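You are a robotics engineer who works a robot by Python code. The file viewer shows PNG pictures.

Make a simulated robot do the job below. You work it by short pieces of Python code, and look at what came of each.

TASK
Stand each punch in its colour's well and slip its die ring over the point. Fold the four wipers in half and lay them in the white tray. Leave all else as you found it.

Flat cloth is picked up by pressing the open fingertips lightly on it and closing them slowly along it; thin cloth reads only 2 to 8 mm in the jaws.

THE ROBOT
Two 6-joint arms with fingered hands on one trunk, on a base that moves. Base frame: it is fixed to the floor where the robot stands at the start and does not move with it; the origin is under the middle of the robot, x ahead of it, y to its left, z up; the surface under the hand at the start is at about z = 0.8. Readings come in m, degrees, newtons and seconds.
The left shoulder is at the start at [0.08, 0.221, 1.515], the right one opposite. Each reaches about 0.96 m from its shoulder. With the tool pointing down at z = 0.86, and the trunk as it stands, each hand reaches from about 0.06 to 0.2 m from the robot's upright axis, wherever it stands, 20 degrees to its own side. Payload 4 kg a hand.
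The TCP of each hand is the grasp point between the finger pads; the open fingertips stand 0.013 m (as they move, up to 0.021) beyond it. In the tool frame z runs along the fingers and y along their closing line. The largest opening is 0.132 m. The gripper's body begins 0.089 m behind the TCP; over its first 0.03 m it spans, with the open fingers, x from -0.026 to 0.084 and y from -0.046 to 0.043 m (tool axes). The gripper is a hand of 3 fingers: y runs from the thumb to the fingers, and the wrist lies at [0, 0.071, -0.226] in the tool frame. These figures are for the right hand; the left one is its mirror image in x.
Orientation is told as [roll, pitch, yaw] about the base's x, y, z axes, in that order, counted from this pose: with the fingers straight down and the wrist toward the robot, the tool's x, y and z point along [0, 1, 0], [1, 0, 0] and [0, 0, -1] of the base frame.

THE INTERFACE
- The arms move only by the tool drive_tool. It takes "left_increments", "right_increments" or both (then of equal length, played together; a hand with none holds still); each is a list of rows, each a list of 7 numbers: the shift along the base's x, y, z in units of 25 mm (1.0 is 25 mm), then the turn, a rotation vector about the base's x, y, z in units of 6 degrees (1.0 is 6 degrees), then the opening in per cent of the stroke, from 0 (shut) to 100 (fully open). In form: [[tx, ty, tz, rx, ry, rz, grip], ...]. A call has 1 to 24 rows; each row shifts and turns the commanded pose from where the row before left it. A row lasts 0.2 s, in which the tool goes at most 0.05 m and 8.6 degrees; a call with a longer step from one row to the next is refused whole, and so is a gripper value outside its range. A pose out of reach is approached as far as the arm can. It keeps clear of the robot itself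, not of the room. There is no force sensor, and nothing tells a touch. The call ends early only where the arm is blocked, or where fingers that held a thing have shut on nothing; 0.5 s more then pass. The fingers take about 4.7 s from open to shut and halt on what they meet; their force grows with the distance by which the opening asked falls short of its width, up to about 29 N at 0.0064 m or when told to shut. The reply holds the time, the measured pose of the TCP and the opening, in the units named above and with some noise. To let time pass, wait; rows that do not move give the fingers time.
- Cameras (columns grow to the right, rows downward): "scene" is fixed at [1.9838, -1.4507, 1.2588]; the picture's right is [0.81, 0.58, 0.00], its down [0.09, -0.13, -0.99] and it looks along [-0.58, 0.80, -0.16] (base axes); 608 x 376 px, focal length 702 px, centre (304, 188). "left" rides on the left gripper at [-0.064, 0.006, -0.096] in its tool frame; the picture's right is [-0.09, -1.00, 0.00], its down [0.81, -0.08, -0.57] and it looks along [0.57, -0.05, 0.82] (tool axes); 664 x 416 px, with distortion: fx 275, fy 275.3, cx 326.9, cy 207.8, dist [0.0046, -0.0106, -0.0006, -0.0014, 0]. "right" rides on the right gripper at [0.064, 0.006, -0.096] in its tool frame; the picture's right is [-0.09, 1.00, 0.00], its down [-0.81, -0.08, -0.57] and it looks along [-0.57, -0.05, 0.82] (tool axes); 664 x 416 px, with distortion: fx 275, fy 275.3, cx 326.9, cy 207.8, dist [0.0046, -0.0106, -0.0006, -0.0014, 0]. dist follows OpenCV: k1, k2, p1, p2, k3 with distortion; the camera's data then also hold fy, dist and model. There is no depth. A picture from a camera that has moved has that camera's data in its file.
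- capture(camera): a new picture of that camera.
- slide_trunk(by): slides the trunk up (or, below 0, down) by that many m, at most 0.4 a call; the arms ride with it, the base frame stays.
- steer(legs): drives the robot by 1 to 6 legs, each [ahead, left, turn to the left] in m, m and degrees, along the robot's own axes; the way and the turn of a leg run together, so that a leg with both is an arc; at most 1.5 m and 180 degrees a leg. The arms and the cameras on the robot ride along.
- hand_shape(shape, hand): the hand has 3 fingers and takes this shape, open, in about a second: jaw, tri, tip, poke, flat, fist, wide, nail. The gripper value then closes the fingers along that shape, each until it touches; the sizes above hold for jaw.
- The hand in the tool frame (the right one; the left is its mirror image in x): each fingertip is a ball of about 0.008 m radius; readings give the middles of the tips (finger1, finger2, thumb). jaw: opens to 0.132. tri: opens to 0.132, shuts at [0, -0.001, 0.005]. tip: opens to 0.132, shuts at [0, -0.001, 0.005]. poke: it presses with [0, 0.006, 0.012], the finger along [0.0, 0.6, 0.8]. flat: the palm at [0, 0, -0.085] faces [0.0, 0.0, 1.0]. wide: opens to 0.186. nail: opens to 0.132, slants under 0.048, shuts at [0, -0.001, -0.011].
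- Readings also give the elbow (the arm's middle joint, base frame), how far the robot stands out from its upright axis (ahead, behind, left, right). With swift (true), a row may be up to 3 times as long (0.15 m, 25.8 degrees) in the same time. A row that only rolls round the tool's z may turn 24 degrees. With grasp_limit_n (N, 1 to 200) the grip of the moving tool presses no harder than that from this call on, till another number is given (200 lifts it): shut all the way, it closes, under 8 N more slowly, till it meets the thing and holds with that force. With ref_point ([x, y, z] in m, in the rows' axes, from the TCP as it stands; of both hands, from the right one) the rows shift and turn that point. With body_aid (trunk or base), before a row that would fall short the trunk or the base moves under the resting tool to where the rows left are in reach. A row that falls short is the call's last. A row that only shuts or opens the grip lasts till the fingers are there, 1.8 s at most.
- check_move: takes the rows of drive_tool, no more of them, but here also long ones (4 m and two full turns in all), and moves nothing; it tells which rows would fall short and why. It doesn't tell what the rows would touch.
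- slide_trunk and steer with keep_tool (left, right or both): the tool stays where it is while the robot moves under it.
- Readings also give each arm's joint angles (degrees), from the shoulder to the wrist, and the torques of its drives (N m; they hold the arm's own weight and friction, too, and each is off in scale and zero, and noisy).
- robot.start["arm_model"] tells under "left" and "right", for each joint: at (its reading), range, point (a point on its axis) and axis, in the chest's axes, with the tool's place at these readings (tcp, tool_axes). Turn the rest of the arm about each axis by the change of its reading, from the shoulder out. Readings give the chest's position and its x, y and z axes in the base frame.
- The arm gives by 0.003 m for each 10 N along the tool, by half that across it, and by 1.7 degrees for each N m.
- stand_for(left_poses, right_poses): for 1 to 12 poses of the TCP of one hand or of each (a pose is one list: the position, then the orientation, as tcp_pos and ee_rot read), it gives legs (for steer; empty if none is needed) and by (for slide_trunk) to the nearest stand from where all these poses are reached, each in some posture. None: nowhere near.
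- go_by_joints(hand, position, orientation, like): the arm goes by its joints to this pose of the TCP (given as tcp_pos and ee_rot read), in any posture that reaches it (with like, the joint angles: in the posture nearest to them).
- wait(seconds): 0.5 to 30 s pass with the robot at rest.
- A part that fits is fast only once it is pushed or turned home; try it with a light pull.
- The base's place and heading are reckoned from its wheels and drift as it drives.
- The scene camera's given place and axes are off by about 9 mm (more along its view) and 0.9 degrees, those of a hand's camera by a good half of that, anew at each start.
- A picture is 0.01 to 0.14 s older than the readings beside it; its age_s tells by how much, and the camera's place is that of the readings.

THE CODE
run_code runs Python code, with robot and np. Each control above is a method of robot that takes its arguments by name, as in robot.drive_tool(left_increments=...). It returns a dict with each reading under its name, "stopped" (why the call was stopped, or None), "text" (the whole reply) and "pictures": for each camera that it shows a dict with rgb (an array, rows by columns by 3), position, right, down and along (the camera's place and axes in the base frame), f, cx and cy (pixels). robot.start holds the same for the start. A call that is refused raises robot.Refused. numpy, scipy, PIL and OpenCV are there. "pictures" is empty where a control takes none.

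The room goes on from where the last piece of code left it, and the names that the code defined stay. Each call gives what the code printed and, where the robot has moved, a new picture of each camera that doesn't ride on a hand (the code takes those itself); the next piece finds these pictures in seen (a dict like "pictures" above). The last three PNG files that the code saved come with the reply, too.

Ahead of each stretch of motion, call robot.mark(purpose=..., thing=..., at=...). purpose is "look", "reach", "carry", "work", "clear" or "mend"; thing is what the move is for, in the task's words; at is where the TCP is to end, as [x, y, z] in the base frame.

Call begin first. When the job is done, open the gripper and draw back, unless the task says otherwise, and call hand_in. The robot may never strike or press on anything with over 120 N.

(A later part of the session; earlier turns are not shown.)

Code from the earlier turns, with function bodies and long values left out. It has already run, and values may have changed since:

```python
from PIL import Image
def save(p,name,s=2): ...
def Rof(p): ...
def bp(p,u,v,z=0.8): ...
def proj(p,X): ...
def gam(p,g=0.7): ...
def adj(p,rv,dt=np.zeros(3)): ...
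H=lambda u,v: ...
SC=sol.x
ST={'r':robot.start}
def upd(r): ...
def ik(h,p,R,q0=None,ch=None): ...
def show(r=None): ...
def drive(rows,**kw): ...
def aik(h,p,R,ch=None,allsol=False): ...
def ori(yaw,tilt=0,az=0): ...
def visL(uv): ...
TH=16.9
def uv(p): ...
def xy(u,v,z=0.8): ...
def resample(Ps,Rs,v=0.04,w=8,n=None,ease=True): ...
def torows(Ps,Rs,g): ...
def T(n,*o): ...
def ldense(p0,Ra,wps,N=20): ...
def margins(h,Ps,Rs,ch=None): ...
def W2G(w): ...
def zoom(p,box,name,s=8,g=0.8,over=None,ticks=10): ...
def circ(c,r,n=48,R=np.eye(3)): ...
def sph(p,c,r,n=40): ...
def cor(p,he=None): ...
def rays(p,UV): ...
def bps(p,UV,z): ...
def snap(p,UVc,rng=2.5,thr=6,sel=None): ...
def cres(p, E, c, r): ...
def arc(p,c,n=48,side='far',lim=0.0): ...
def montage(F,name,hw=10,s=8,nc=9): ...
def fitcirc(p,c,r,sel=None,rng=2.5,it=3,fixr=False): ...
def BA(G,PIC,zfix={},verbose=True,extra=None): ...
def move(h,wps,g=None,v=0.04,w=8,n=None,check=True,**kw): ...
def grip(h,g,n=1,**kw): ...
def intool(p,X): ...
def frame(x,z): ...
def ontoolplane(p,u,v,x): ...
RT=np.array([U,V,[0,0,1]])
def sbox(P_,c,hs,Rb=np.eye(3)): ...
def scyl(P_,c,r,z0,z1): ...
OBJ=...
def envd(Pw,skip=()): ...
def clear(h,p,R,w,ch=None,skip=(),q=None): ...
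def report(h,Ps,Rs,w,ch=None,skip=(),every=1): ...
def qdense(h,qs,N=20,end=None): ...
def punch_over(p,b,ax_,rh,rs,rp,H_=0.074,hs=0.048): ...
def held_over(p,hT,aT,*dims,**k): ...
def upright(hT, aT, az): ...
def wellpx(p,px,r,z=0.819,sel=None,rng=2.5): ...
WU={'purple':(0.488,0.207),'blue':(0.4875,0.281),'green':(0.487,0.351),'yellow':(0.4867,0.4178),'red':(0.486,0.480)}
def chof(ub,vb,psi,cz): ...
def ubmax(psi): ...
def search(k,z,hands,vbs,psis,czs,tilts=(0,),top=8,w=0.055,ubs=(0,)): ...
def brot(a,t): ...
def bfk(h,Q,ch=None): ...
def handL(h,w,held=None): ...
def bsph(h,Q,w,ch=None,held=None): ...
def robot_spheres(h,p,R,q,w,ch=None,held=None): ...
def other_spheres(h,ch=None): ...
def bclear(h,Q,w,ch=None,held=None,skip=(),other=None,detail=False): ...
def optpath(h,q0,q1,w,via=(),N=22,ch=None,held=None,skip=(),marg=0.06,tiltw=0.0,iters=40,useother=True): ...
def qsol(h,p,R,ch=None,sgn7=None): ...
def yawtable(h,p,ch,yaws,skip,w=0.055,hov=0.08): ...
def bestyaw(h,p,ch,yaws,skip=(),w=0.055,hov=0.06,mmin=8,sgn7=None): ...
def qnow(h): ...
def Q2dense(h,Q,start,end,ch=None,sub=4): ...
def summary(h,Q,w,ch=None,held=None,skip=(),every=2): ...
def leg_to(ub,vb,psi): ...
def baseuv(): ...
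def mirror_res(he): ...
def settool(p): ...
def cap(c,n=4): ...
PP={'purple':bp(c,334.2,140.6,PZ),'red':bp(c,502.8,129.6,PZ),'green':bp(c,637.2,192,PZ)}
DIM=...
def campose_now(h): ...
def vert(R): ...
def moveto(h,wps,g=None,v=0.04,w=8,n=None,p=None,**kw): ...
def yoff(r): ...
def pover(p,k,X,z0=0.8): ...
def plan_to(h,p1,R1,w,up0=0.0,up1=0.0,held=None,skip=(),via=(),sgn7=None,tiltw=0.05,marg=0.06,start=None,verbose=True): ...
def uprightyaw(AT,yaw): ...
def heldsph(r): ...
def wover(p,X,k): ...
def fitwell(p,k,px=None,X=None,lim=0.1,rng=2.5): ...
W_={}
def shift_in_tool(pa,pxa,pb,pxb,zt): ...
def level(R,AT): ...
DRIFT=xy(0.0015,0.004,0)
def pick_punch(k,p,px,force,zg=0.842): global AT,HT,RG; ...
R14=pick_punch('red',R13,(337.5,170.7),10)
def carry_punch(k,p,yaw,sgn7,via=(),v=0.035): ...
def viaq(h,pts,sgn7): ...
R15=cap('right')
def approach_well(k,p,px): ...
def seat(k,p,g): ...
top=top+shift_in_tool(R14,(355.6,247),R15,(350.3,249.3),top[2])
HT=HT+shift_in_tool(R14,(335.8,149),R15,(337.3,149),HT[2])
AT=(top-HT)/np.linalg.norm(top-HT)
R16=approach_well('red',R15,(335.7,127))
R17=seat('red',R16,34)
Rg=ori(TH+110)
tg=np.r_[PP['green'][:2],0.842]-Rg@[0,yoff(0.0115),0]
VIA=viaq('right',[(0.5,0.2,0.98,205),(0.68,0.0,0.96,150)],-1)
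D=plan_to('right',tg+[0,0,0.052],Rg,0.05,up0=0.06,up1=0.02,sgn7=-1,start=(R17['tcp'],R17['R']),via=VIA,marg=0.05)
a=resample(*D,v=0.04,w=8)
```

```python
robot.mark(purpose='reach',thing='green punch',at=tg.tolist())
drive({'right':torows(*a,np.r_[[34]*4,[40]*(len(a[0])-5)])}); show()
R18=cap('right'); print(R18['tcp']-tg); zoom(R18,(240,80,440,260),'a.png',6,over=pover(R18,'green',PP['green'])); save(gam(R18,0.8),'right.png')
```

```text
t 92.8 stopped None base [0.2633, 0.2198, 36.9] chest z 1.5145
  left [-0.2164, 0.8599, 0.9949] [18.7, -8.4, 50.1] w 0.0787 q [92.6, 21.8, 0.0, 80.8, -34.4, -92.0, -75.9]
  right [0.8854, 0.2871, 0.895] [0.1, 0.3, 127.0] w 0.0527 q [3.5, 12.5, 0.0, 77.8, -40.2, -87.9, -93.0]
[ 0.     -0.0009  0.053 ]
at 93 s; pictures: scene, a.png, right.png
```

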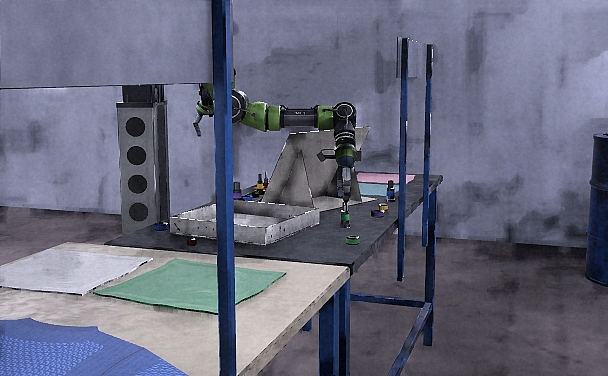

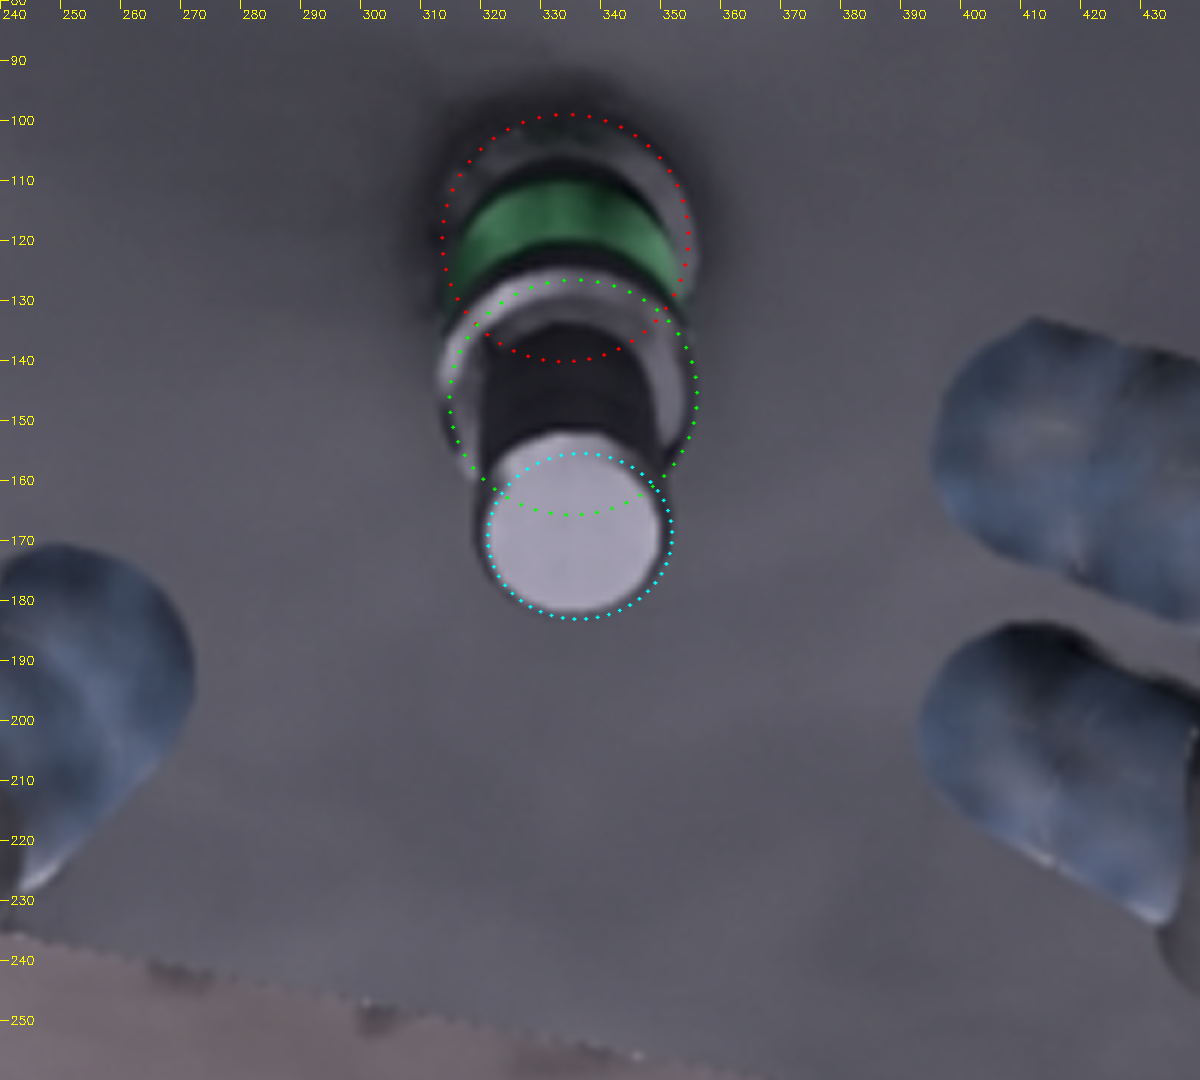

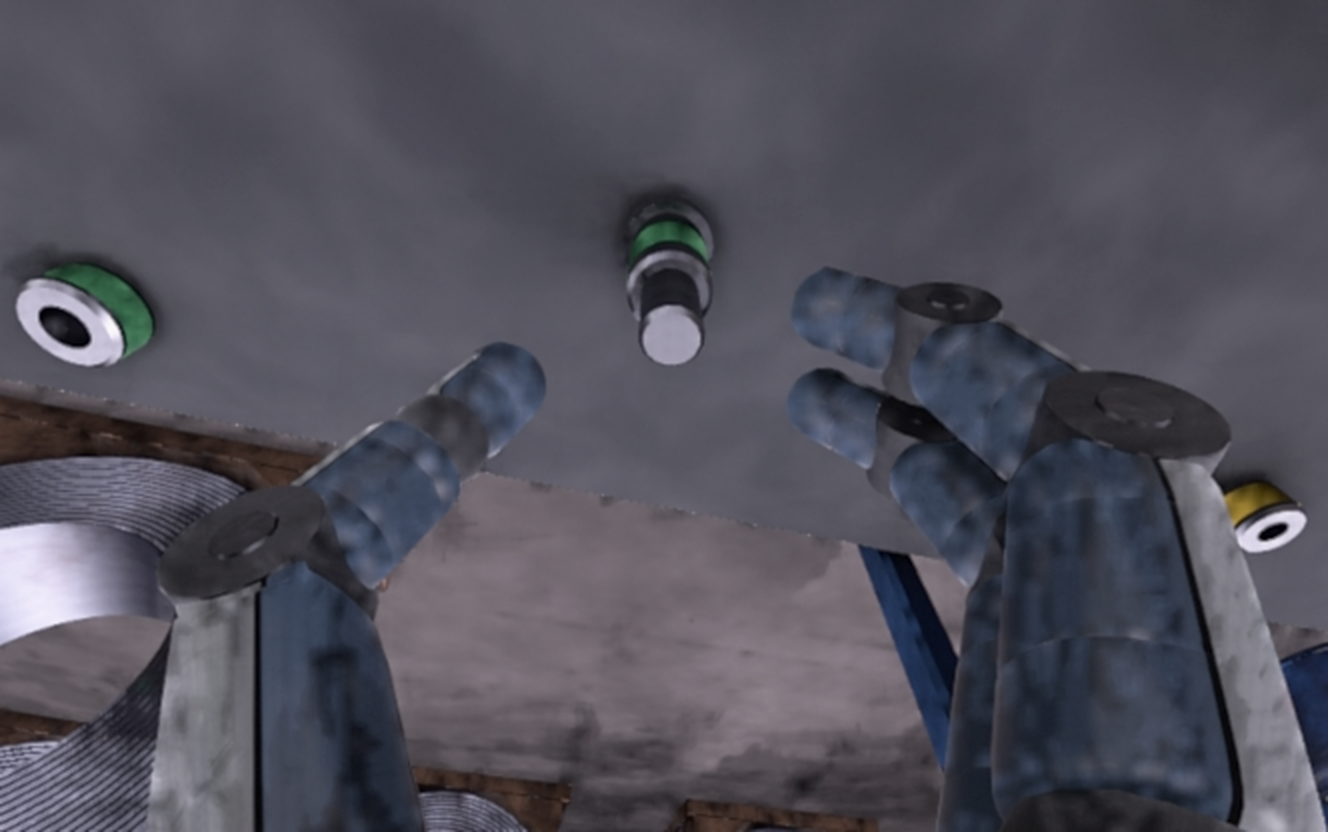

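```python
c=cor(R18); print('post',uv(bp(c,*H(860,547))-DRIFT),uv(bp(c,*H(908,555))-DRIFT),'yellow ring',uv(bp(c,*H(1272,531),0.818)-DRIFT),'green ring',uv(bp(c,*H(63,327),0.818)-DRIFT))
DIM['green']=(0.0143,0.0117,0.0077)
R19=pick_punch('green',R18,(335.6,168.7),15)
```

```text
post [1.0544 0.152  0.8   ] [1.0533 0.1787 0.8   ] yellow ring [0.9785 0.3158 0.818 ] green ring [ 1.0097 -0.1839  0.818 ]
punch in tool [-0.0002  0.0021  0.0051]
[30 71 46]
[[0.0126, 0.0145, 0.0046], [-0.012, 0.0171, 0.0051], [0.0008, -0.0147, 0.0029]] 0.0168
t 97.9 stopped None base [0.2633, 0.2198, 36.9] chest z 1.5145
  left [-0.2162, 0.86, 0.995] [18.7, -8.4, 50.1] w 0.0787 q [92.6, 21.8, 0.0, 80.8, -34.4, -92.0, -75.9]
  right [0.885, 0.2864, 0.8729] [0.2, -0.1, 127.0] w 0.0168 q [3.8, 13.0, 0.0, 73.6, -39.9, -85.0, -90.8]
[[0.0119, 0.0149, 0.0039], [-0.012, 0.0171, 0.0051], [0.0008, -0.0147, 0.0029]]
at 98 s; pictures: scene, a.png
```

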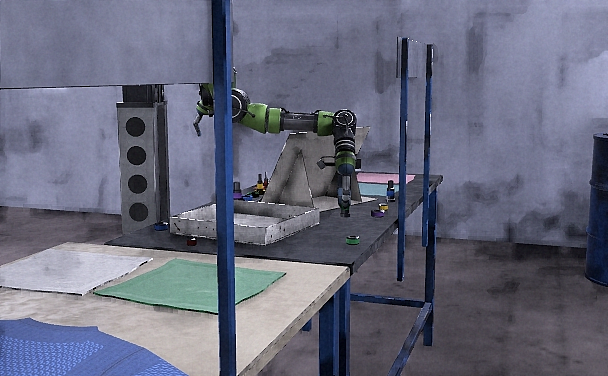

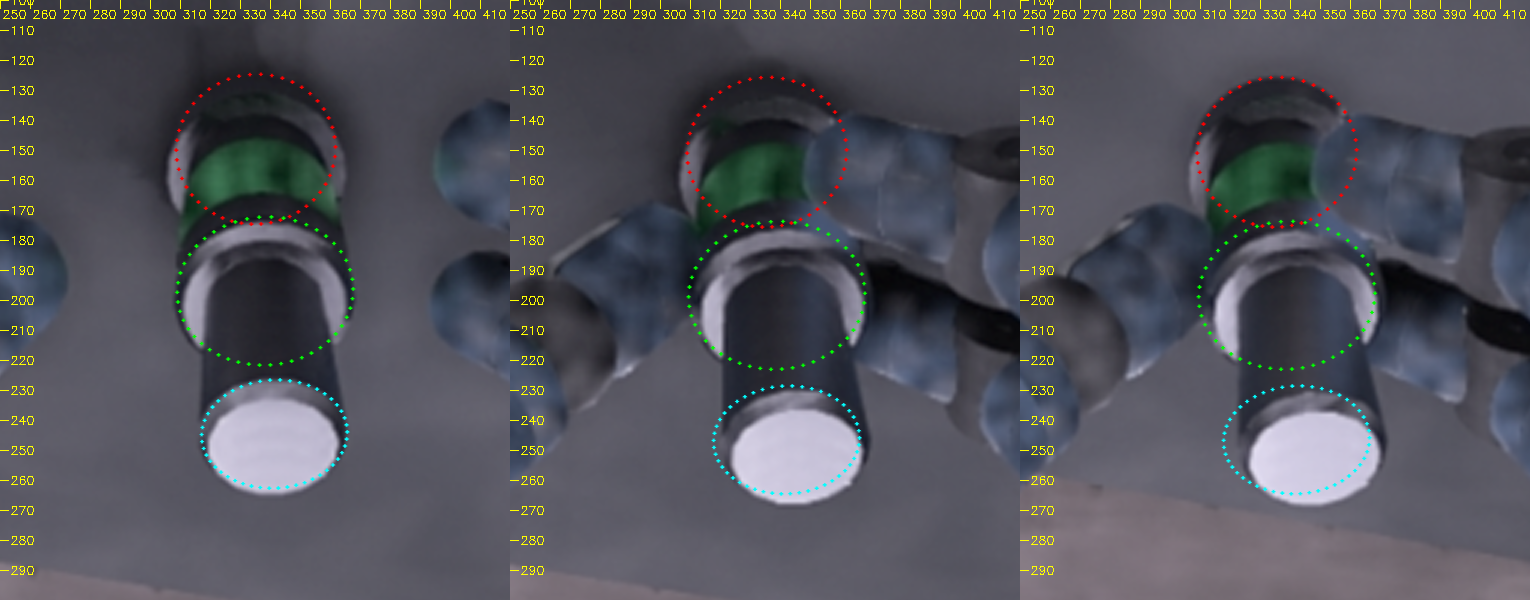

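```python
top=HT+AT*0.0755; top=top+shift_in_tool(RG,(341.2,248.3),R19,(348,252.3),top[2])-0*AT; AT=(top-HT)/np.linalg.norm(top-HT); print(HT,AT)
OBJ.pop('p_green'); OBJ['r_yellow'][:2]=[0.978,0.311]; OBJ['r_green'][:2]=[1.008,-0.184]
WU={k:tuple(np.array(WU[k])+[-0.0022,-0.0012]) for k in WU}
VIA=viaq('right',[(0.68,0.0,0.97,150),(0.5,0.2,0.99,205)],-1)
a=carry_punch('green',R19,190,-1,via=VIA); print(len(a[0]))
Ps,Rs=a; Qc=np.array([qsol('right',p,R,None,-1) for p,R in zip(Ps,Rs)]); mc=min(bclear('right',Qc[2:-2],0.025,held=heldsph(0.015),detail=True)); print(mc)
if mc[0]>0.025:
    drive({'right':torows(*a,0)}); show(); print(ST['r']['right_fingertips'])
    R20=cap('right'); zoom(R20,(260,70,420,290),'a.png',6,over=held_over(R20,HT,AT,*DIM['green'],H_=0.0745,hs=0.047)+wover(R20,xy(*WU['green'])+DRIFT,'green'))
```

```text
[-0.0007  0.0021  0.0416] [-0.022   0.031  -0.9993]
   [0.93  0.013 0.888] tilt 0 (0.044, 'table', 'held') 28
   [0.859 0.015 0.937] tilt 4 (0.047, 'tray', 'held') 24
   [0.767 0.021 0.956] tilt 5 (0.055, 'board', 'neck') 23
   [0.68  0.044 0.966] tilt 4 (0.049, 'board', 'knuck') 20
   [0.61  0.098 0.975] tilt 1 (0.055, 'board', 'held') 13
   [0.553 0.172 0.978] tilt 1 (0.062, 'board', 'knuck') 9
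   [0.512 0.259 0.962] tilt 2 (0.049, 'gusset0', 'knuck') 12
   [0.492 0.349 0.923] tilt 2 (0.043, 'p_yellow', 'held') 23
  min (0.043, 'p_yellow', 'held') joint margin 8.6
23
(0.046, 'gusset0', 'knuck')
t 102.9 stopped None base [0.2633, 0.2198, 36.9] chest z 1.5145
  left [-0.2164, 0.8594, 0.995] [18.7, -8.4, 50.1] w 0.0787 q [92.6, 21.6, 0.0, 81.1, -34.5, -92.1, -76.0]
  right [0.3637, 0.4795, 0.8936] [-1.5, -1.8, -153.2] w 0.0166 q [-75.7, 0.3, 0.0, 93.1, -38.0, -88.7, -94.3]
[[0.0121, 0.0135, 0.0038], [-0.0121, 0.0162, 0.0047], [0.0008, -0.0147, 0.0029]]
at 103 s; pictures: scene, a.png
```

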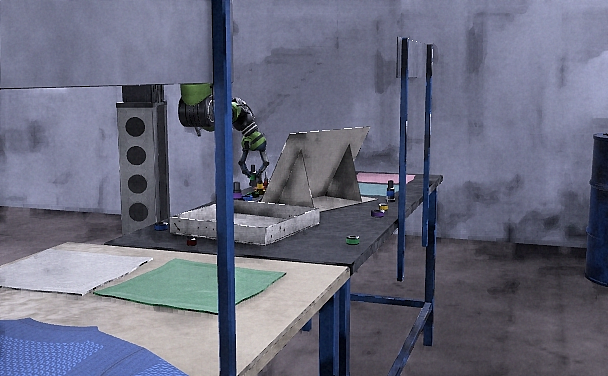

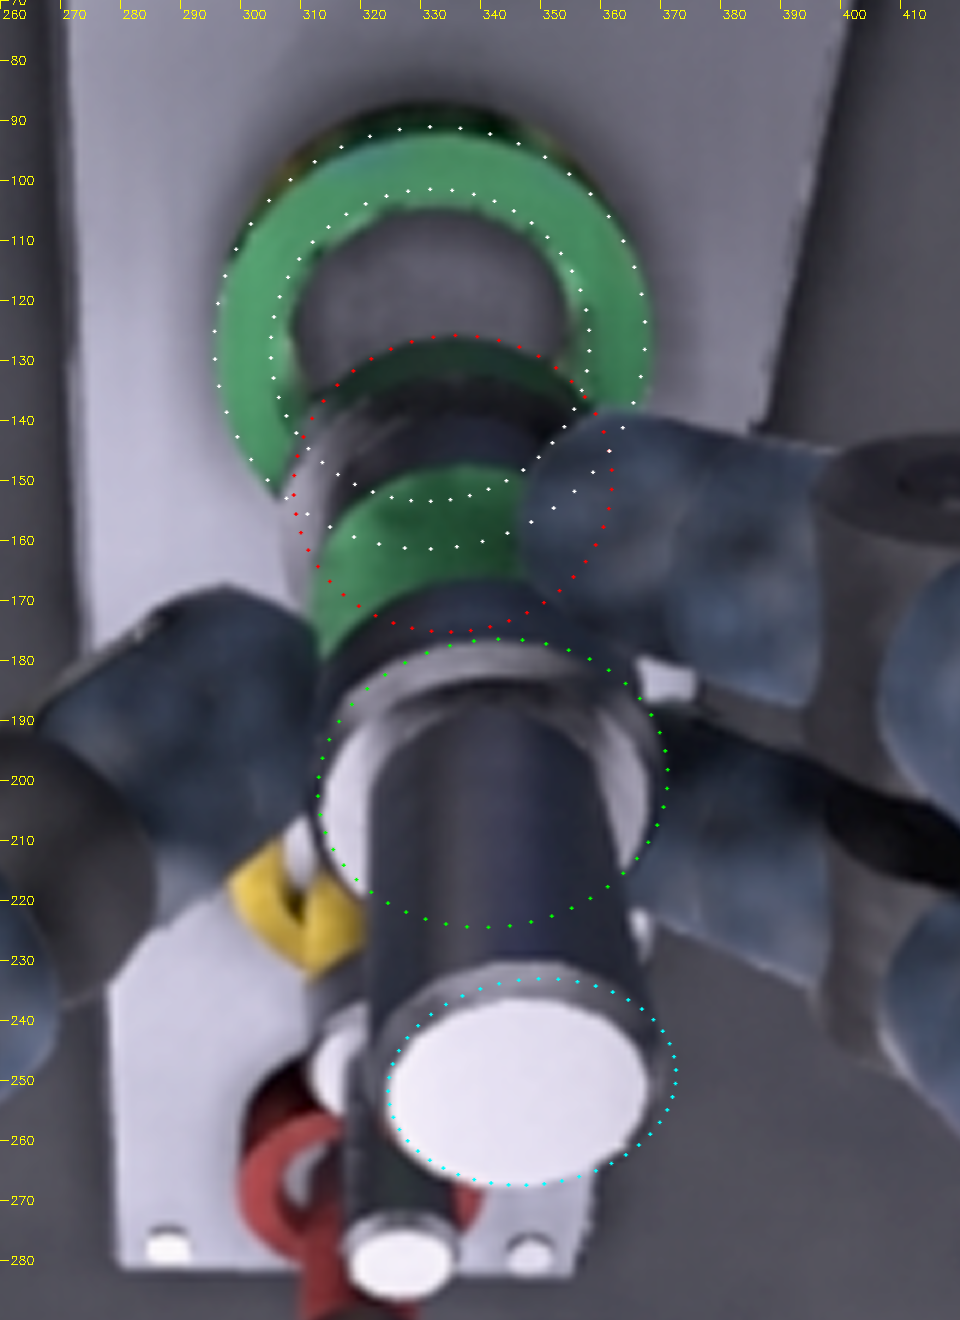

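```python
top=HT+AT*0.0755; top=top+shift_in_tool(R19,(348,252.3),R20,(346.5,252),top[2]); AT=(top-HT)/np.linalg.norm(top-HT)
R21=approach_well('green',R20,(332.3,128))
Image.open('a.png').save('b.png')
e=np.linalg.norm((R21['tcp']+R21['R']@HT-W_['green'])[:2]); print(e)
if e<0.0013: R22=seat('green',R21,38)
```

```text
well green [0.3619 0.4803 0.822 ] n [10, 25] rms 0.39
well green [0.3621 0.4803 0.822 ] n [18, 23] rms 0.37
head [0.3616 0.48   0.825 ]
0.0006192950902099559
t 106.6 stopped None base [0.2633, 0.2198, 36.9] chest z 1.5145
  left [-0.2167, 0.8597, 0.995] [18.7, -8.4, 50.1] w 0.0787 q [92.6, 21.6, 0.0, 81.1, -34.5, -92.1, -76.0]
  right [0.3644, 0.4795, 0.8495] [-1.0, -1.3, -153.2] w 0.0504 q [-75.9, 1.3, 0.0, 84.4, -38.9, -83.3, -89.7]
at 107 s; pictures: scene, b.png, a.png
```

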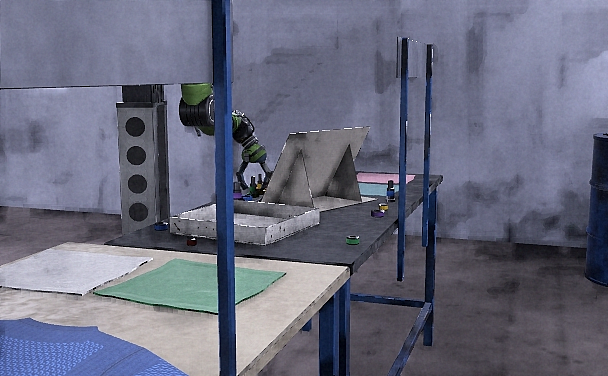

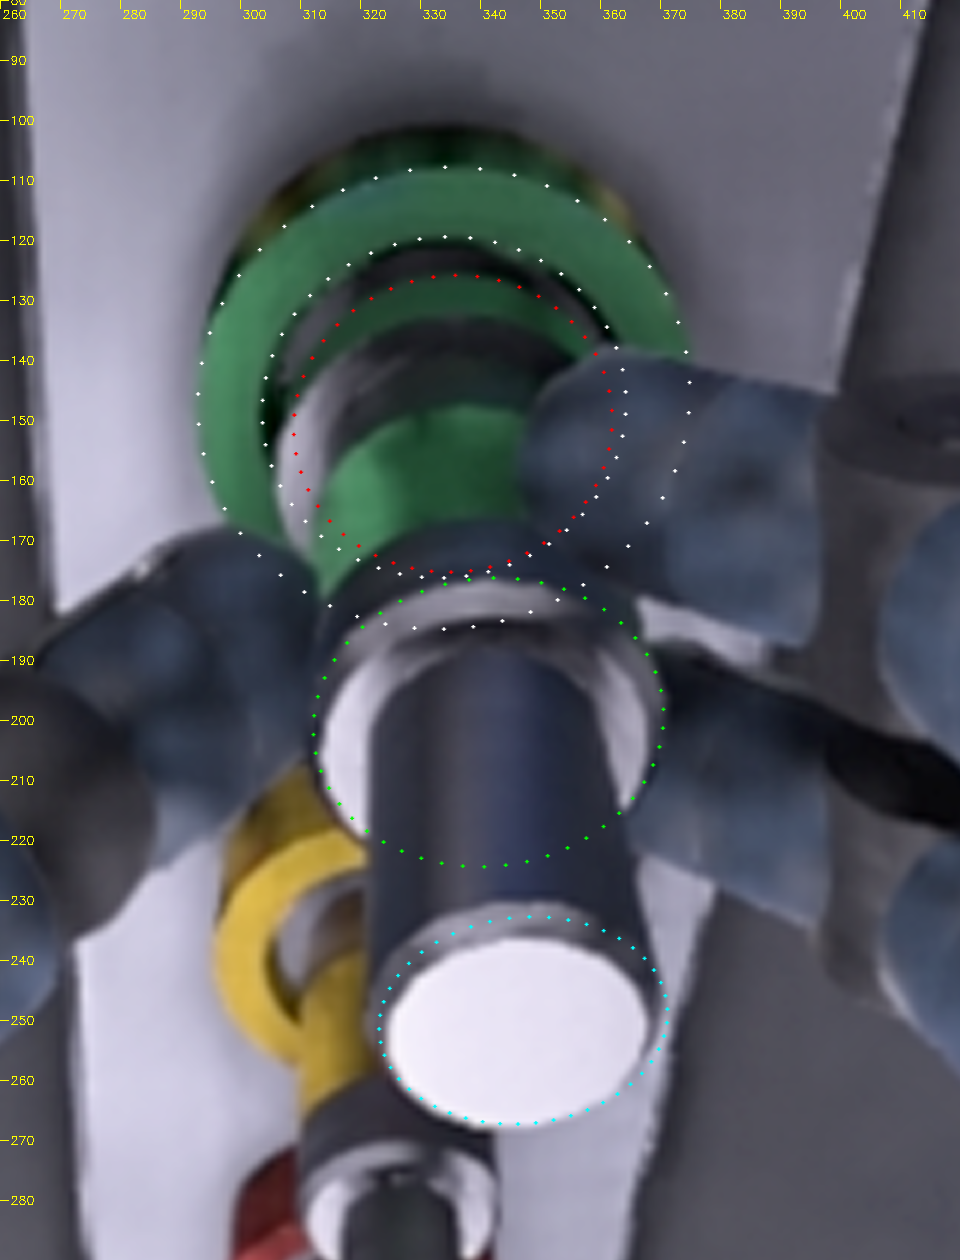

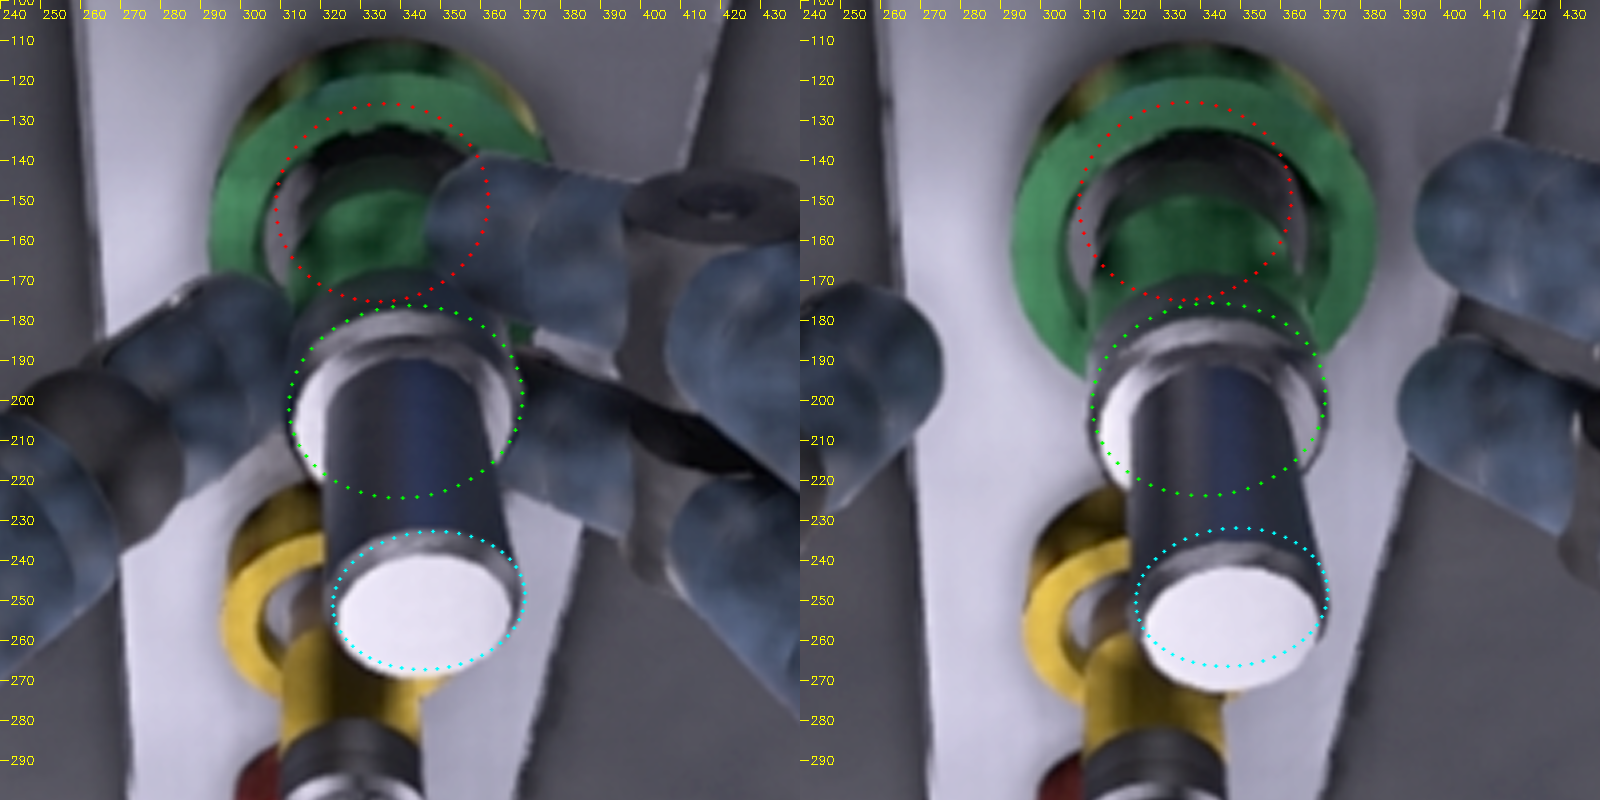

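```python
_envd=envd
def envd(Pw,skip=()):
    D=_envd(Pw,skip)
    if 'posts' in D:
        P_=(Pw-DRIFT)@RT.T
        D['posts']=np.min([sbox(P_,np.array([1.066,v,1.0]),np.array([0.015,hv,0.4])) for v,hv in((0.165,0.015),(0.655,0.03))]+[sbox(P_,np.array([1.05,0.41,1.3]),np.array([0.015,0.32,0.07]))],0)
    return D
for psi,vb,cz in [(25,0.3,1.5145),(30,0.28,1.5145),(30,0.32,1.5145),(25,0.34,1.5145),(20,0.36,1.5145),(25,0.3,1.49),(25,0.27,1.48)]:
    ub=ubmax(psi); ch=chof(ub,vb,psi,cz)
    print(psi,round(ub,3),vb,cz,'blue',bestyaw('right',xy(*OBJ['p_blue'][:2],0.842)+DRIFT,ch,range(-140,0,10),skip=['p_blue']),
      'well',bestyaw('right',xy(*WU['blue'],0.85)+DRIFT,ch,[-20,-10,0],hov=0.08),
      'yel',bestyaw('right',xy(*OBJ['r_yellow'][:2],0.815)+DRIFT,ch,range(-160,0,10),skip=['r_yellow']),bestyaw('right',xy(*OBJ['r_yellow'][:2],0.815)+DRIFT,ch,range(60,180,10),skip=['r_yellow']),
      'pur',bestyaw('right',xy(*OBJ['r_purple'][:2],0.815)+DRIFT,ch,range(60,180,10),skip=['r_purple']))
```

```text
25 0.303 0.3 1.5145 blue (-90, 15, 0.055, 'board') well (-10, 9, 0.038, 'p_purp') yel (-90, 34, 0.031, 'board') (120, 26, 0.019, 'board') pur (90, 24, 0.035, 'posts')
30 0.291 0.28 1.5145 blue (-100, 27, 0.037, 'board') well (-10, 10, 0.039, 'p_purp') yel (-90, 34, 0.031, 'board') (120, 26, 0.02, 'board') pur (90, 23, 0.035, 'posts')
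30 0.291 0.32 1.5145 blue (-80, 23, 0.051, 'board') well (-20, 12, 0.032, 'p_purp') yel (-80, 31, 0.029, 'posts') (100, 16, 0.036, 'board') pur (80, 20, 0.033, 'posts')
25 0.303 0.34 1.5145 blue (-80, 23, 0.05, 'board') well (-20, 11, 0.032, 'p_purp') yel (-80, 30, 0.029, 'posts') (100, 17, 0.035, 'board') pur (80, 21, 0.033, 'posts')
20 0.315 0.36 1.5145 blue (-80, 23, 0.049, 'board') well (-20, 9, 0.032, 'p_purp') yel (-80, 29, 0.029, 'posts') (100, 16, 0.035, 'board') pur (90, 26, 0.033, 'board')
25 0.303 0.3 1.49 blue (-80, 25, 0.043, 'board') well (-20, 12, 0.032, 'p_purp') yel (-70, 25, 0.024, 'posts') (100, 21, 0.027, 'board') pur (80, 15, 0.029, 'board')
25 0.303 0.27 1.48 blue (-80, 15, 0.058, 'board') well (-20, 13, 0.032, 'p_purp') yel (-70, 26, 0.023, 'posts') (110, 24, 0.015, 'board') pur (80, 13, 0.027, 'board')
at 107 s; pictures: none, as the robot has not moved
```

```python
SB=(0.298,0.32,27,1.5145); chB=chof(*SB)
p0,Ra=R22['tcp'],R22['R']; pl=p0+[0,0,0.095]; ql=ik('right',pl,Ra)[0]; print(aik('right',pl,Ra))
(ub0,vb0),psi0=baseuv()
for t in np.linspace(0,1,5):
    ch=chof(ub0+(SB[0]-ub0)*t,vb0+(SB[1]-vb0)*t,psi0+(SB[2]-psi0)*t,1.5145)
    print(bclear('right',ql[None],0.05,ch,detail=True),bclear('left',qnow('left')[None],0.08,ch,detail=True))
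Xb=xy(*OBJ['p_blue'][:2],0.842)+DRIFT
qb=qsol('right',Xb+[0,0,0.075],ori(TH-80),chB,1); print(qb)
def vq(p,ch,sg): return qsol('right',xy(*p[:3])+DRIFT,ori(TH+p[3],*(p[4:] or (0,0))),ch,sg)
import copy
def other_spheres(h,ch=None):
    o='left' if h=='right' else 'right'
    C,r,nm,_,_=bsph(o,np.array([ST['r'][o+'_joint angles']],float),ST['r'][o+'_gripper_width'],ch); return C[0],r
for via in [[vq((0.55,0.35,1.08,70,45,70),chB,None),vq((0.8,0.33,1.17,-40,35,30),chB,1)],
            [vq((0.6,0.05,1.0,0,35,0),chB,None),vq((0.88,0.1,1.02,-80,10,0),chB,1),vq((0.93,0.3,1.02,-80,5,0),chB,1)]]:
    Q,cst=optpath('right',ql,qb,0.055,via=via,ch=chB,N=28,marg=0.06); print(cst); summary('right',Q,0.055,ch=chB,every=3)
```

```text
(np.float64(20.289602687539713), array([ -74.7843,    0.7823,    0.    ,  100.6088,  -38.829 ,  -94.7104, -100.3305]))
[(0.05, 'p_green', 'tip')] [(0.25, 'column', 'elbow')]
[(0.051, 'p_yellow', 'tip')] [(0.25, 'column', 'elbow')]
[(0.049, 'p_red', 'tip')] [(0.25, 'column', 'elbow')]
[(0.054, 'p_red', 'tip')] [(0.25, 'column', 'elbow')]
[(0.088, 'p_red', 'tip')] [(0.25, 'column', 'elbow')]
[  2.3852  31.1763   0.      52.871   40.09   -76.0717  97.3791]
Traceback (most recent call last):
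  File "code78", line 15, in <module>
    for via in [[vq((0.55,0.35,1.08,70,45,70),chB,None),vq((0.8,0.33,1.17,-40,35,30),chB,1)],
                 ~~^^^^^^^^^^^^^^^^^^^^^^^^^^^^^^^^^^^^
  File "code78", line 10, in vq
    def vq(p,ch,sg): return qsol('right',xy(*p[:3])+DRIFT,ori(TH+p[3],*(p[4:] or (0,0))),ch,sg)
                            ~~~~^^^^^^^^^^^^^^^^^^^^^^^^^^^^^^^^^^^^^^^^^^^^^^^^^^^^^^^^^^^^^^^
  File "code50", line 4, in qsol
    assert s,('no ik',aik(h,p,R,ch)); return max(s,key=lambda x:x[0])[1]
           ^
AssertionError: ('no ik', (np.float64(-3.972569399146977), array([ -63.3825,  -41.5357,    0.    ,  150.9726,  -13.123 , -110.8079,   20.2627])))
at 107 s; pictures: none, as the robot has not moved
```

```python
cands=[[np.array([-40,-5,0,120,0,-95,0.]),np.array([-5,30,0,85,30,-90,70.])],
       [np.array([-20,-25,0,130,-20,-95,-40.]),np.array([35,0,0,105,20,-95,40.]),np.array([25,25,0,75,40,-85,95.])],[]]
best=None
for via in cands:
    Q,cst=optpath('right',ql,qb,0.055,via=via,ch=chB,N=28,marg=0.06,iters=80); print(cst); summary('right',Q,0.055,ch=chB,every=3)
    if best is None or cst<best[0]: best=(cst,Q)
```

```text
0.31392678803927127
   [0.45  0.56  0.945] tilt 2 (0.089, 'p_red', 'tip') 20
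   [0.524 0.584 0.958] tilt 17 (0.111, 'p_red', 'tip') 17
   [0.6   0.605 0.973] tilt 31 (0.095, 'gusset1', 'knuck') 14
   [0.678 0.62  0.991] tilt 42 (0.064, 'gusset1', 'knuck') 14
   [0.759 0.627 1.011] tilt 48 (0.061, 'gusset1', 'knuck') 16
   [0.842 0.621 1.031] tilt 50 (0.079, 'board', 'knuck') 21
   [0.921 0.607 1.047] tilt 47 (0.06, 'board', 'palm') 30
   [0.988 0.575 1.039] tilt 39 (0.059, 'board', 'palm') 41
   [1.018 0.521 0.984] tilt 27 (0.052, 'posts', 'wrist') 51
   [0.968 0.464 0.917] tilt 0 (0.034, 'p_blue', 'tip') 39
  min (0.034, 'p_blue', 'tip') joint margin 14.0
0.33395083782336804
   [0.45  0.56  0.945] tilt 2 (0.089, 'p_red', 'tip') 20
   [0.531 0.555 0.99 ] tilt 19 (0.115, 'p_red', 'tip') 15
   [0.613 0.546 1.038] tilt 35 (0.078, 'gusset1', 'knuck') 12
   [0.696 0.531 1.087] tilt 49 (0.059, 'gusset1', 'fing') 9
   [0.78  0.509 1.132] tilt 59 (0.083, 'board', 'fing') 8
   [0.864 0.481 1.164] tilt 62 (0.058, 'board', 'tip') 8
   [0.942 0.447 1.15 ] tilt 57 (0.059, 'board', 'knuck') 13
   [0.995 0.423 1.088] tilt 46 (0.058, 'board', 'knuck') 24
   [1.005 0.426 0.997] tilt 29 (0.056, 'board', 'palm') 36
   [0.968 0.464 0.917] tilt 0 (0.034, 'p_blue', 'tip') 39
  min (0.034, 'p_blue', 'tip') joint margin 7.9
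0.31391709787661465
   [0.45  0.56  0.945] tilt 2 (0.089, 'p_red', 'tip') 20
   [0.524 0.584 0.957] tilt 17 (0.11, 'p_red', 'tip') 16
   [0.6   0.605 0.972] tilt 31 (0.095, 'gusset1', 'knuck') 14
   [0.678 0.62  0.99 ] tilt 41 (0.064, 'gusset1', 'knuck') 14
   [0.759 0.627 1.01 ] tilt 48 (0.061, 'gusset1', 'knuck') 16
   [0.842 0.622 1.029] tilt 50 (0.079, 'board', 'fing') 21
   [0.921 0.607 1.045] tilt 46 (0.06, 'board', 'palm') 29
   [0.988 0.575 1.039] tilt 39 (0.059, 'board', 'palm') 41
   [1.017 0.521 0.984] tilt 27 (0.052, 'posts', 'wrist') 51
   [0.968 0.464 0.917] tilt 0 (0.034, 'p_blue', 'tip') 39
  min (0.034, 'p_blue', 'tip') joint margin 13.7
at 107 s; pictures: none, as the robot has not moved
```

```python
robot.mark(purpose='clear',thing='green punch',at=pl.tolist())
moveto('right',[(pl,Ra)],v=0.03,p=R22)
R23=cap('right')
robot.mark(purpose='reach',thing='blue punch',at=Xb.tolist())
r=upd(robot.steer(legs=[leg_to(*SB[:3])])); show(); print(baseuv())
R24=cap('right'); c=cor(R24)
ov=wover(R24,xy(*WU['red'])+DRIFT,'red')+[(proj(c,[xy(u,v)+DRIFT for u,v in [(0.749,0.566),(0.65,0.58),(0.39,0.58),(0.39,0.84),(0.64,0.84),(0.68,0.587),(0.688,0.843)]]),(255,0,0))]
zoom(R24,(0,0,664,416),'a.png',2,over=ov,ticks=50)
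```

```text
t 110.8 stopped None base [0.1905, 0.3974, 43.9] chest z 1.5145
  left [-0.3609, 0.9771, 0.9955] [18.7, -8.4, 56.9] w 0.0787 q [92.6, 21.6, 0.0, 81.1, -34.5, -92.1, -76.0]
  right [0.2618, 0.6692, 0.9442] [-1.0, -1.3, -146.3] w 0.0504 q [-75.9, 0.6, 0.0, 101.1, -38.8, -95.7, -99.7]
(array([0.2963, 0.3209]), 27.0)
at 111 s; pictures: scene, a.png
```

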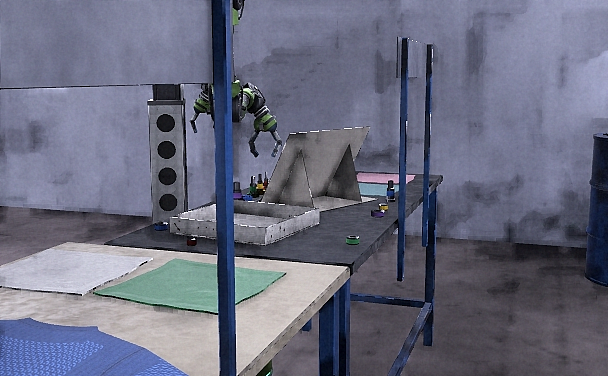

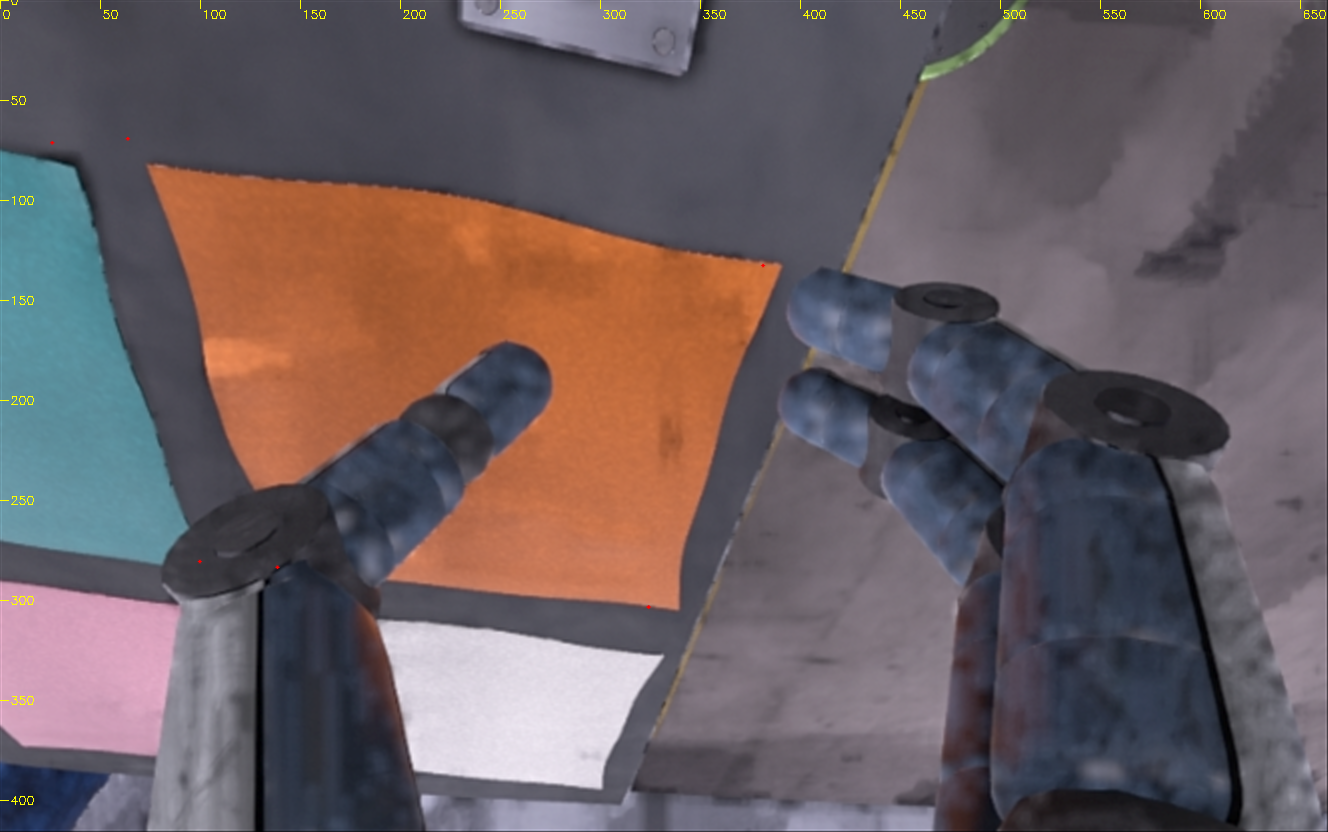

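```python
ra=bp(cor(R20),348.3,279,0.81); rb=bp(cor(R24),331.5,20.5,0.81); ra2=bp(cor(R15),288.5,159.5,0.81); rb2=bp(cor(R24),243,3,0.81); print(uv(rb-ra),uv(rb2-ra2))
RIV=[uv(ra-DRIFT),uv(ra2-DRIFT)]
DRIFT=DRIFT+((rb-ra)+(rb2-ra2))/2*[1,1,0]; print(uv(DRIFT))
Xb=xy(*OBJ['p_blue'][:2],0.842)+DRIFT; Rg=ori(TH-80)
Q0=best[1]
D=plan_to('right',Xb+[0,0,0.075],Rg,0.06,sgn7=1,start=(R24['tcp'],R24['R']),via=[Q0[8],Q0[16],Q0[22]],marg=0.06,tiltw=0)
a=resample(*D,v=0.035,w=8); print(len(a[0]))
print(robot.check_move(right_increments=torows(*a,44)[:24])['text'])
```

```text
[ 0.0005 -0.0004  0.    ] [0.0006 0.0022 0.    ]
[0.0021 0.0049 0.    ]
   [0.445 0.56  0.945] tilt 2 (0.09, 'p_red', 'tip') 20
   [0.537 0.588 0.958] tilt 20 (0.12, 'p_red', 'tip') 16
   [0.631 0.611 0.975] tilt 35 (0.081, 'gusset1', 'knuck') 14
   [0.728 0.624 0.997] tilt 46 (0.059, 'gusset1', 'knuck') 15
   [0.827 0.623 1.02 ] tilt 49 (0.078, 'board', 'fing') 20
   [0.919 0.606 1.038] tilt 44 (0.059, 'board', 'knuck') 29
   [0.986 0.56  1.017] tilt 30 (0.056, 'board', 'palm') 40
   [0.968 0.464 0.917] tilt 0 (0.035, 'p_blue', 'tip') 39
  min (0.035, 'p_blue', 'tip') joint margin 14.2
39
every row is in reach
right fingertips at the last pose, as now bent (base frame): [[0.658, 0.866, 1.049], [0.671, 0.847, 1.043], [0.619, 0.84, 1.0]]
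at 111 s; pictures: scene
```

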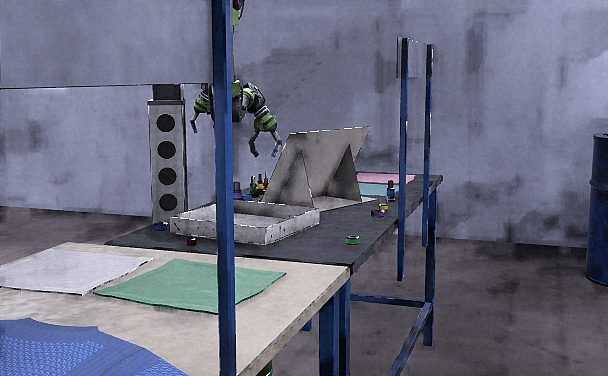

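```python
rows=torows(*a,44); drive({'right':rows[:24]}); show()
R25=cap('right'); c=cor(R25)
def line3(a,b,n=30): return np.linspace(xy(*a)+DRIFT,xy(*b)+DRIFT,n)
def front(c,X): X=np.array(X); k=((X-c['position'])@c['along']>0.02)&(np.linalg.norm((X-c['position'])@Rof(c)[:,:2],axis=1)<1.6*((X-c['position'])@c['along'])); return proj(c,X[k]) if k.any() else np.zeros((0,2))
def envover(c):
    return [(front(c,line3(*l)),(255,0,0)) for l in [((1.066,0.655,0.8),(1.066,0.655,1.35)),((1.066,0.165,0.8),(1.066,0.165,1.35)),((0.8795,0.506,1.061),(0.749,0.566,0.8)),((0.8795,0.506,1.061),(0.7095,0.129,1.062)),((0.579,0.188,0.8),(0.7095,0.129,1.062)),((1.045,-0.38,0.8),(1.045,1.19,0.8)),((1.05,0.09,1.24),(1.05,0.73,1.24))]]
zoom(R25,(0,0,664,416),'a.png',2,over=envover(c),ticks=50)
S4=adj(cap('scene',6),SC[:3],SC[3:6]); zoom(S4,(220,20,460,230),'b.png',5)
```

```text
t 116.2 stopped None base [0.1905, 0.3974, 43.9] chest z 1.5145
  left [-0.361, 0.9782, 0.9949] [18.7, -8.4, 56.9] w 0.0787 q [92.6, 21.7, 0.0, 81.0, -34.4, -92.1, -76.0]
  right [0.6394, 0.846, 1.0262] [20.2, -44.3, 19.7] w 0.0584 q [-24.7, 15.7, 0.0, 91.4, 8.3, -93.7, 36.7]
at 116 s; pictures: scene, a.png, b.png
```

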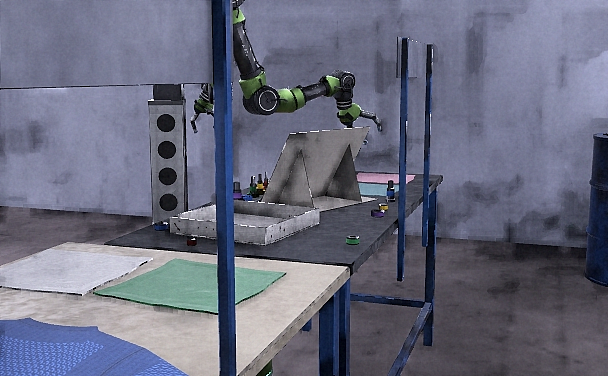

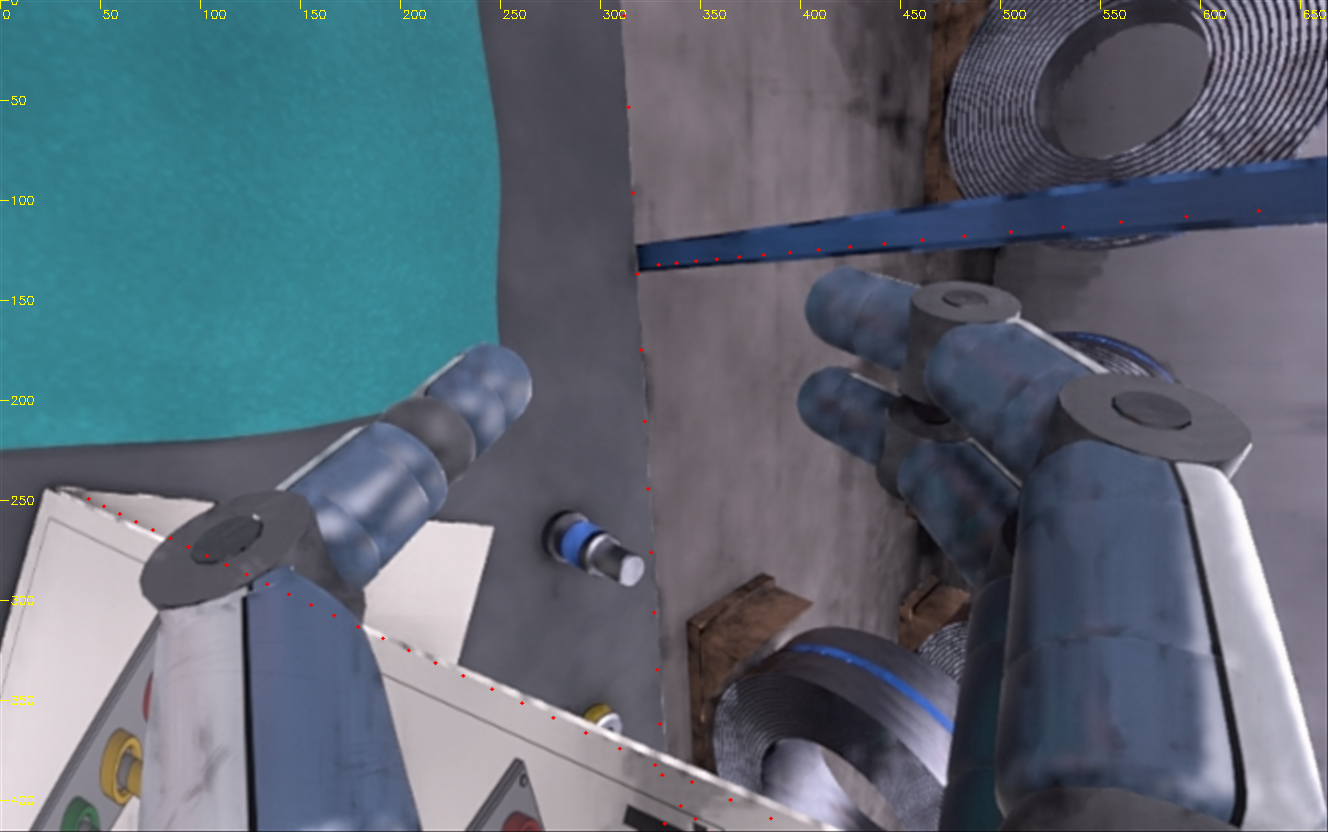

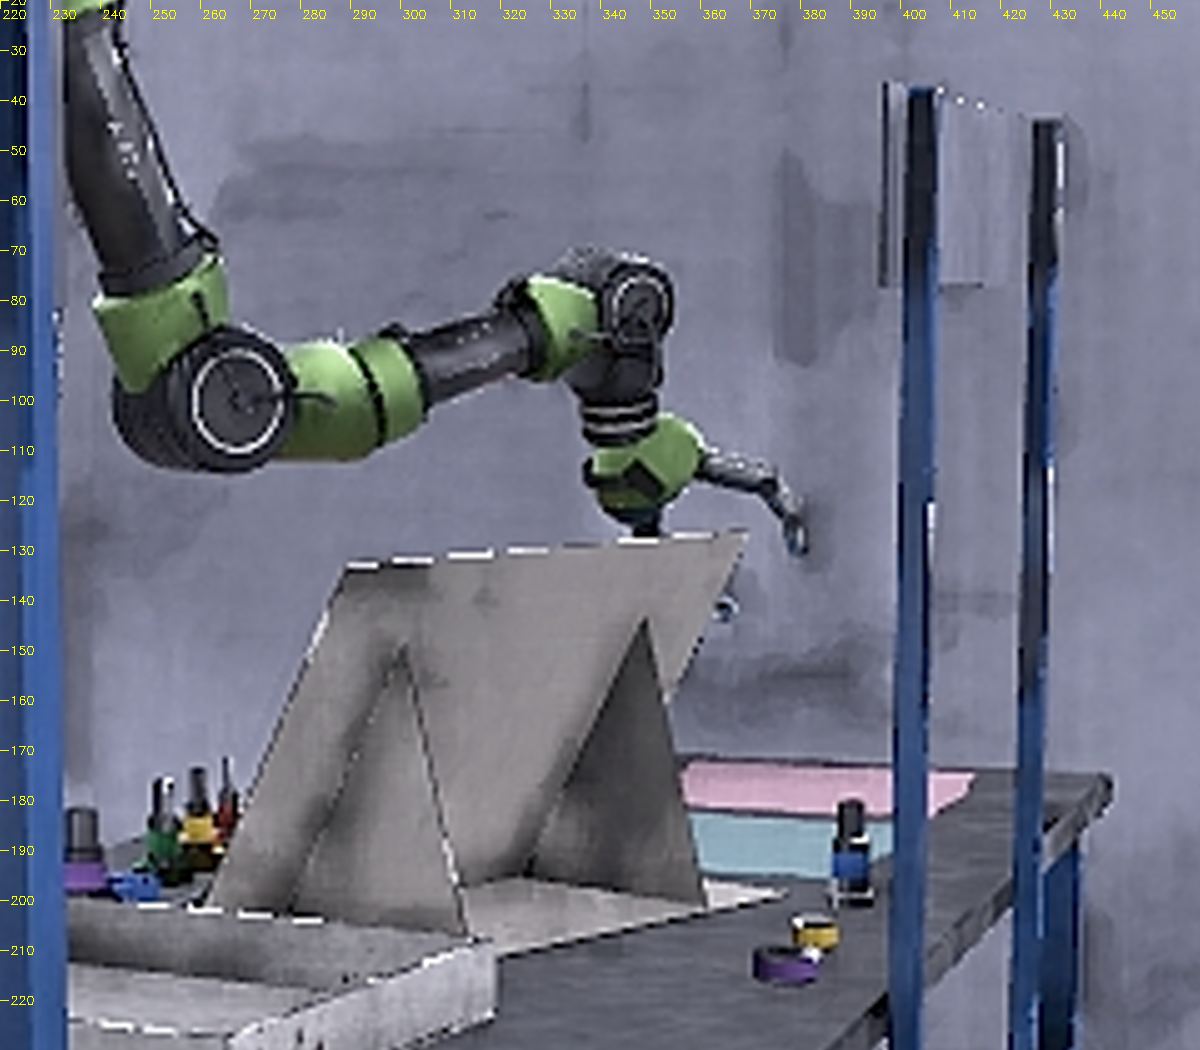

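```python
Xn=bp(c,315.5,285.5,0.8755); print(uv(Xn-DRIFT),OBJ['p_blue'])
d=(Xn-Xb)*[1,1,0]; print(d)
rr=np.array(rows[24:]); rr[:,:3]+=d/0.025/len(rr)
drive({'right':rr.tolist()}); show()
R26=cap('right'); zoom(R26,(240,70,440,250),'a.png',6,over=pover(R26,'blue',Xn)); zoom(R26,(0,0,664,416),'b.png',2,over=envover(cor(R26)),ticks=50)
```

```text
[0.9639 0.4763 0.8755] [0.968, 0.462, 0.016, 0.875]
[-0.0081  0.0124  0.    ]
t 119.6 stopped None base [0.1905, 0.3974, 43.9] chest z 1.5145
  left [-0.3611, 0.9782, 0.9949] [18.7, -8.4, 56.9] w 0.0787 q [92.7, 21.8, 0.0, 80.8, -34.4, -92.0, -76.0]
  right [0.7828, 0.7409, 0.9166] [0.3, 0.1, -63.0] w 0.0587 q [1.2, 30.8, 0.0, 53.9, 39.8, -75.7, 98.4]
at 120 s; pictures: scene, a.png, b.png
```

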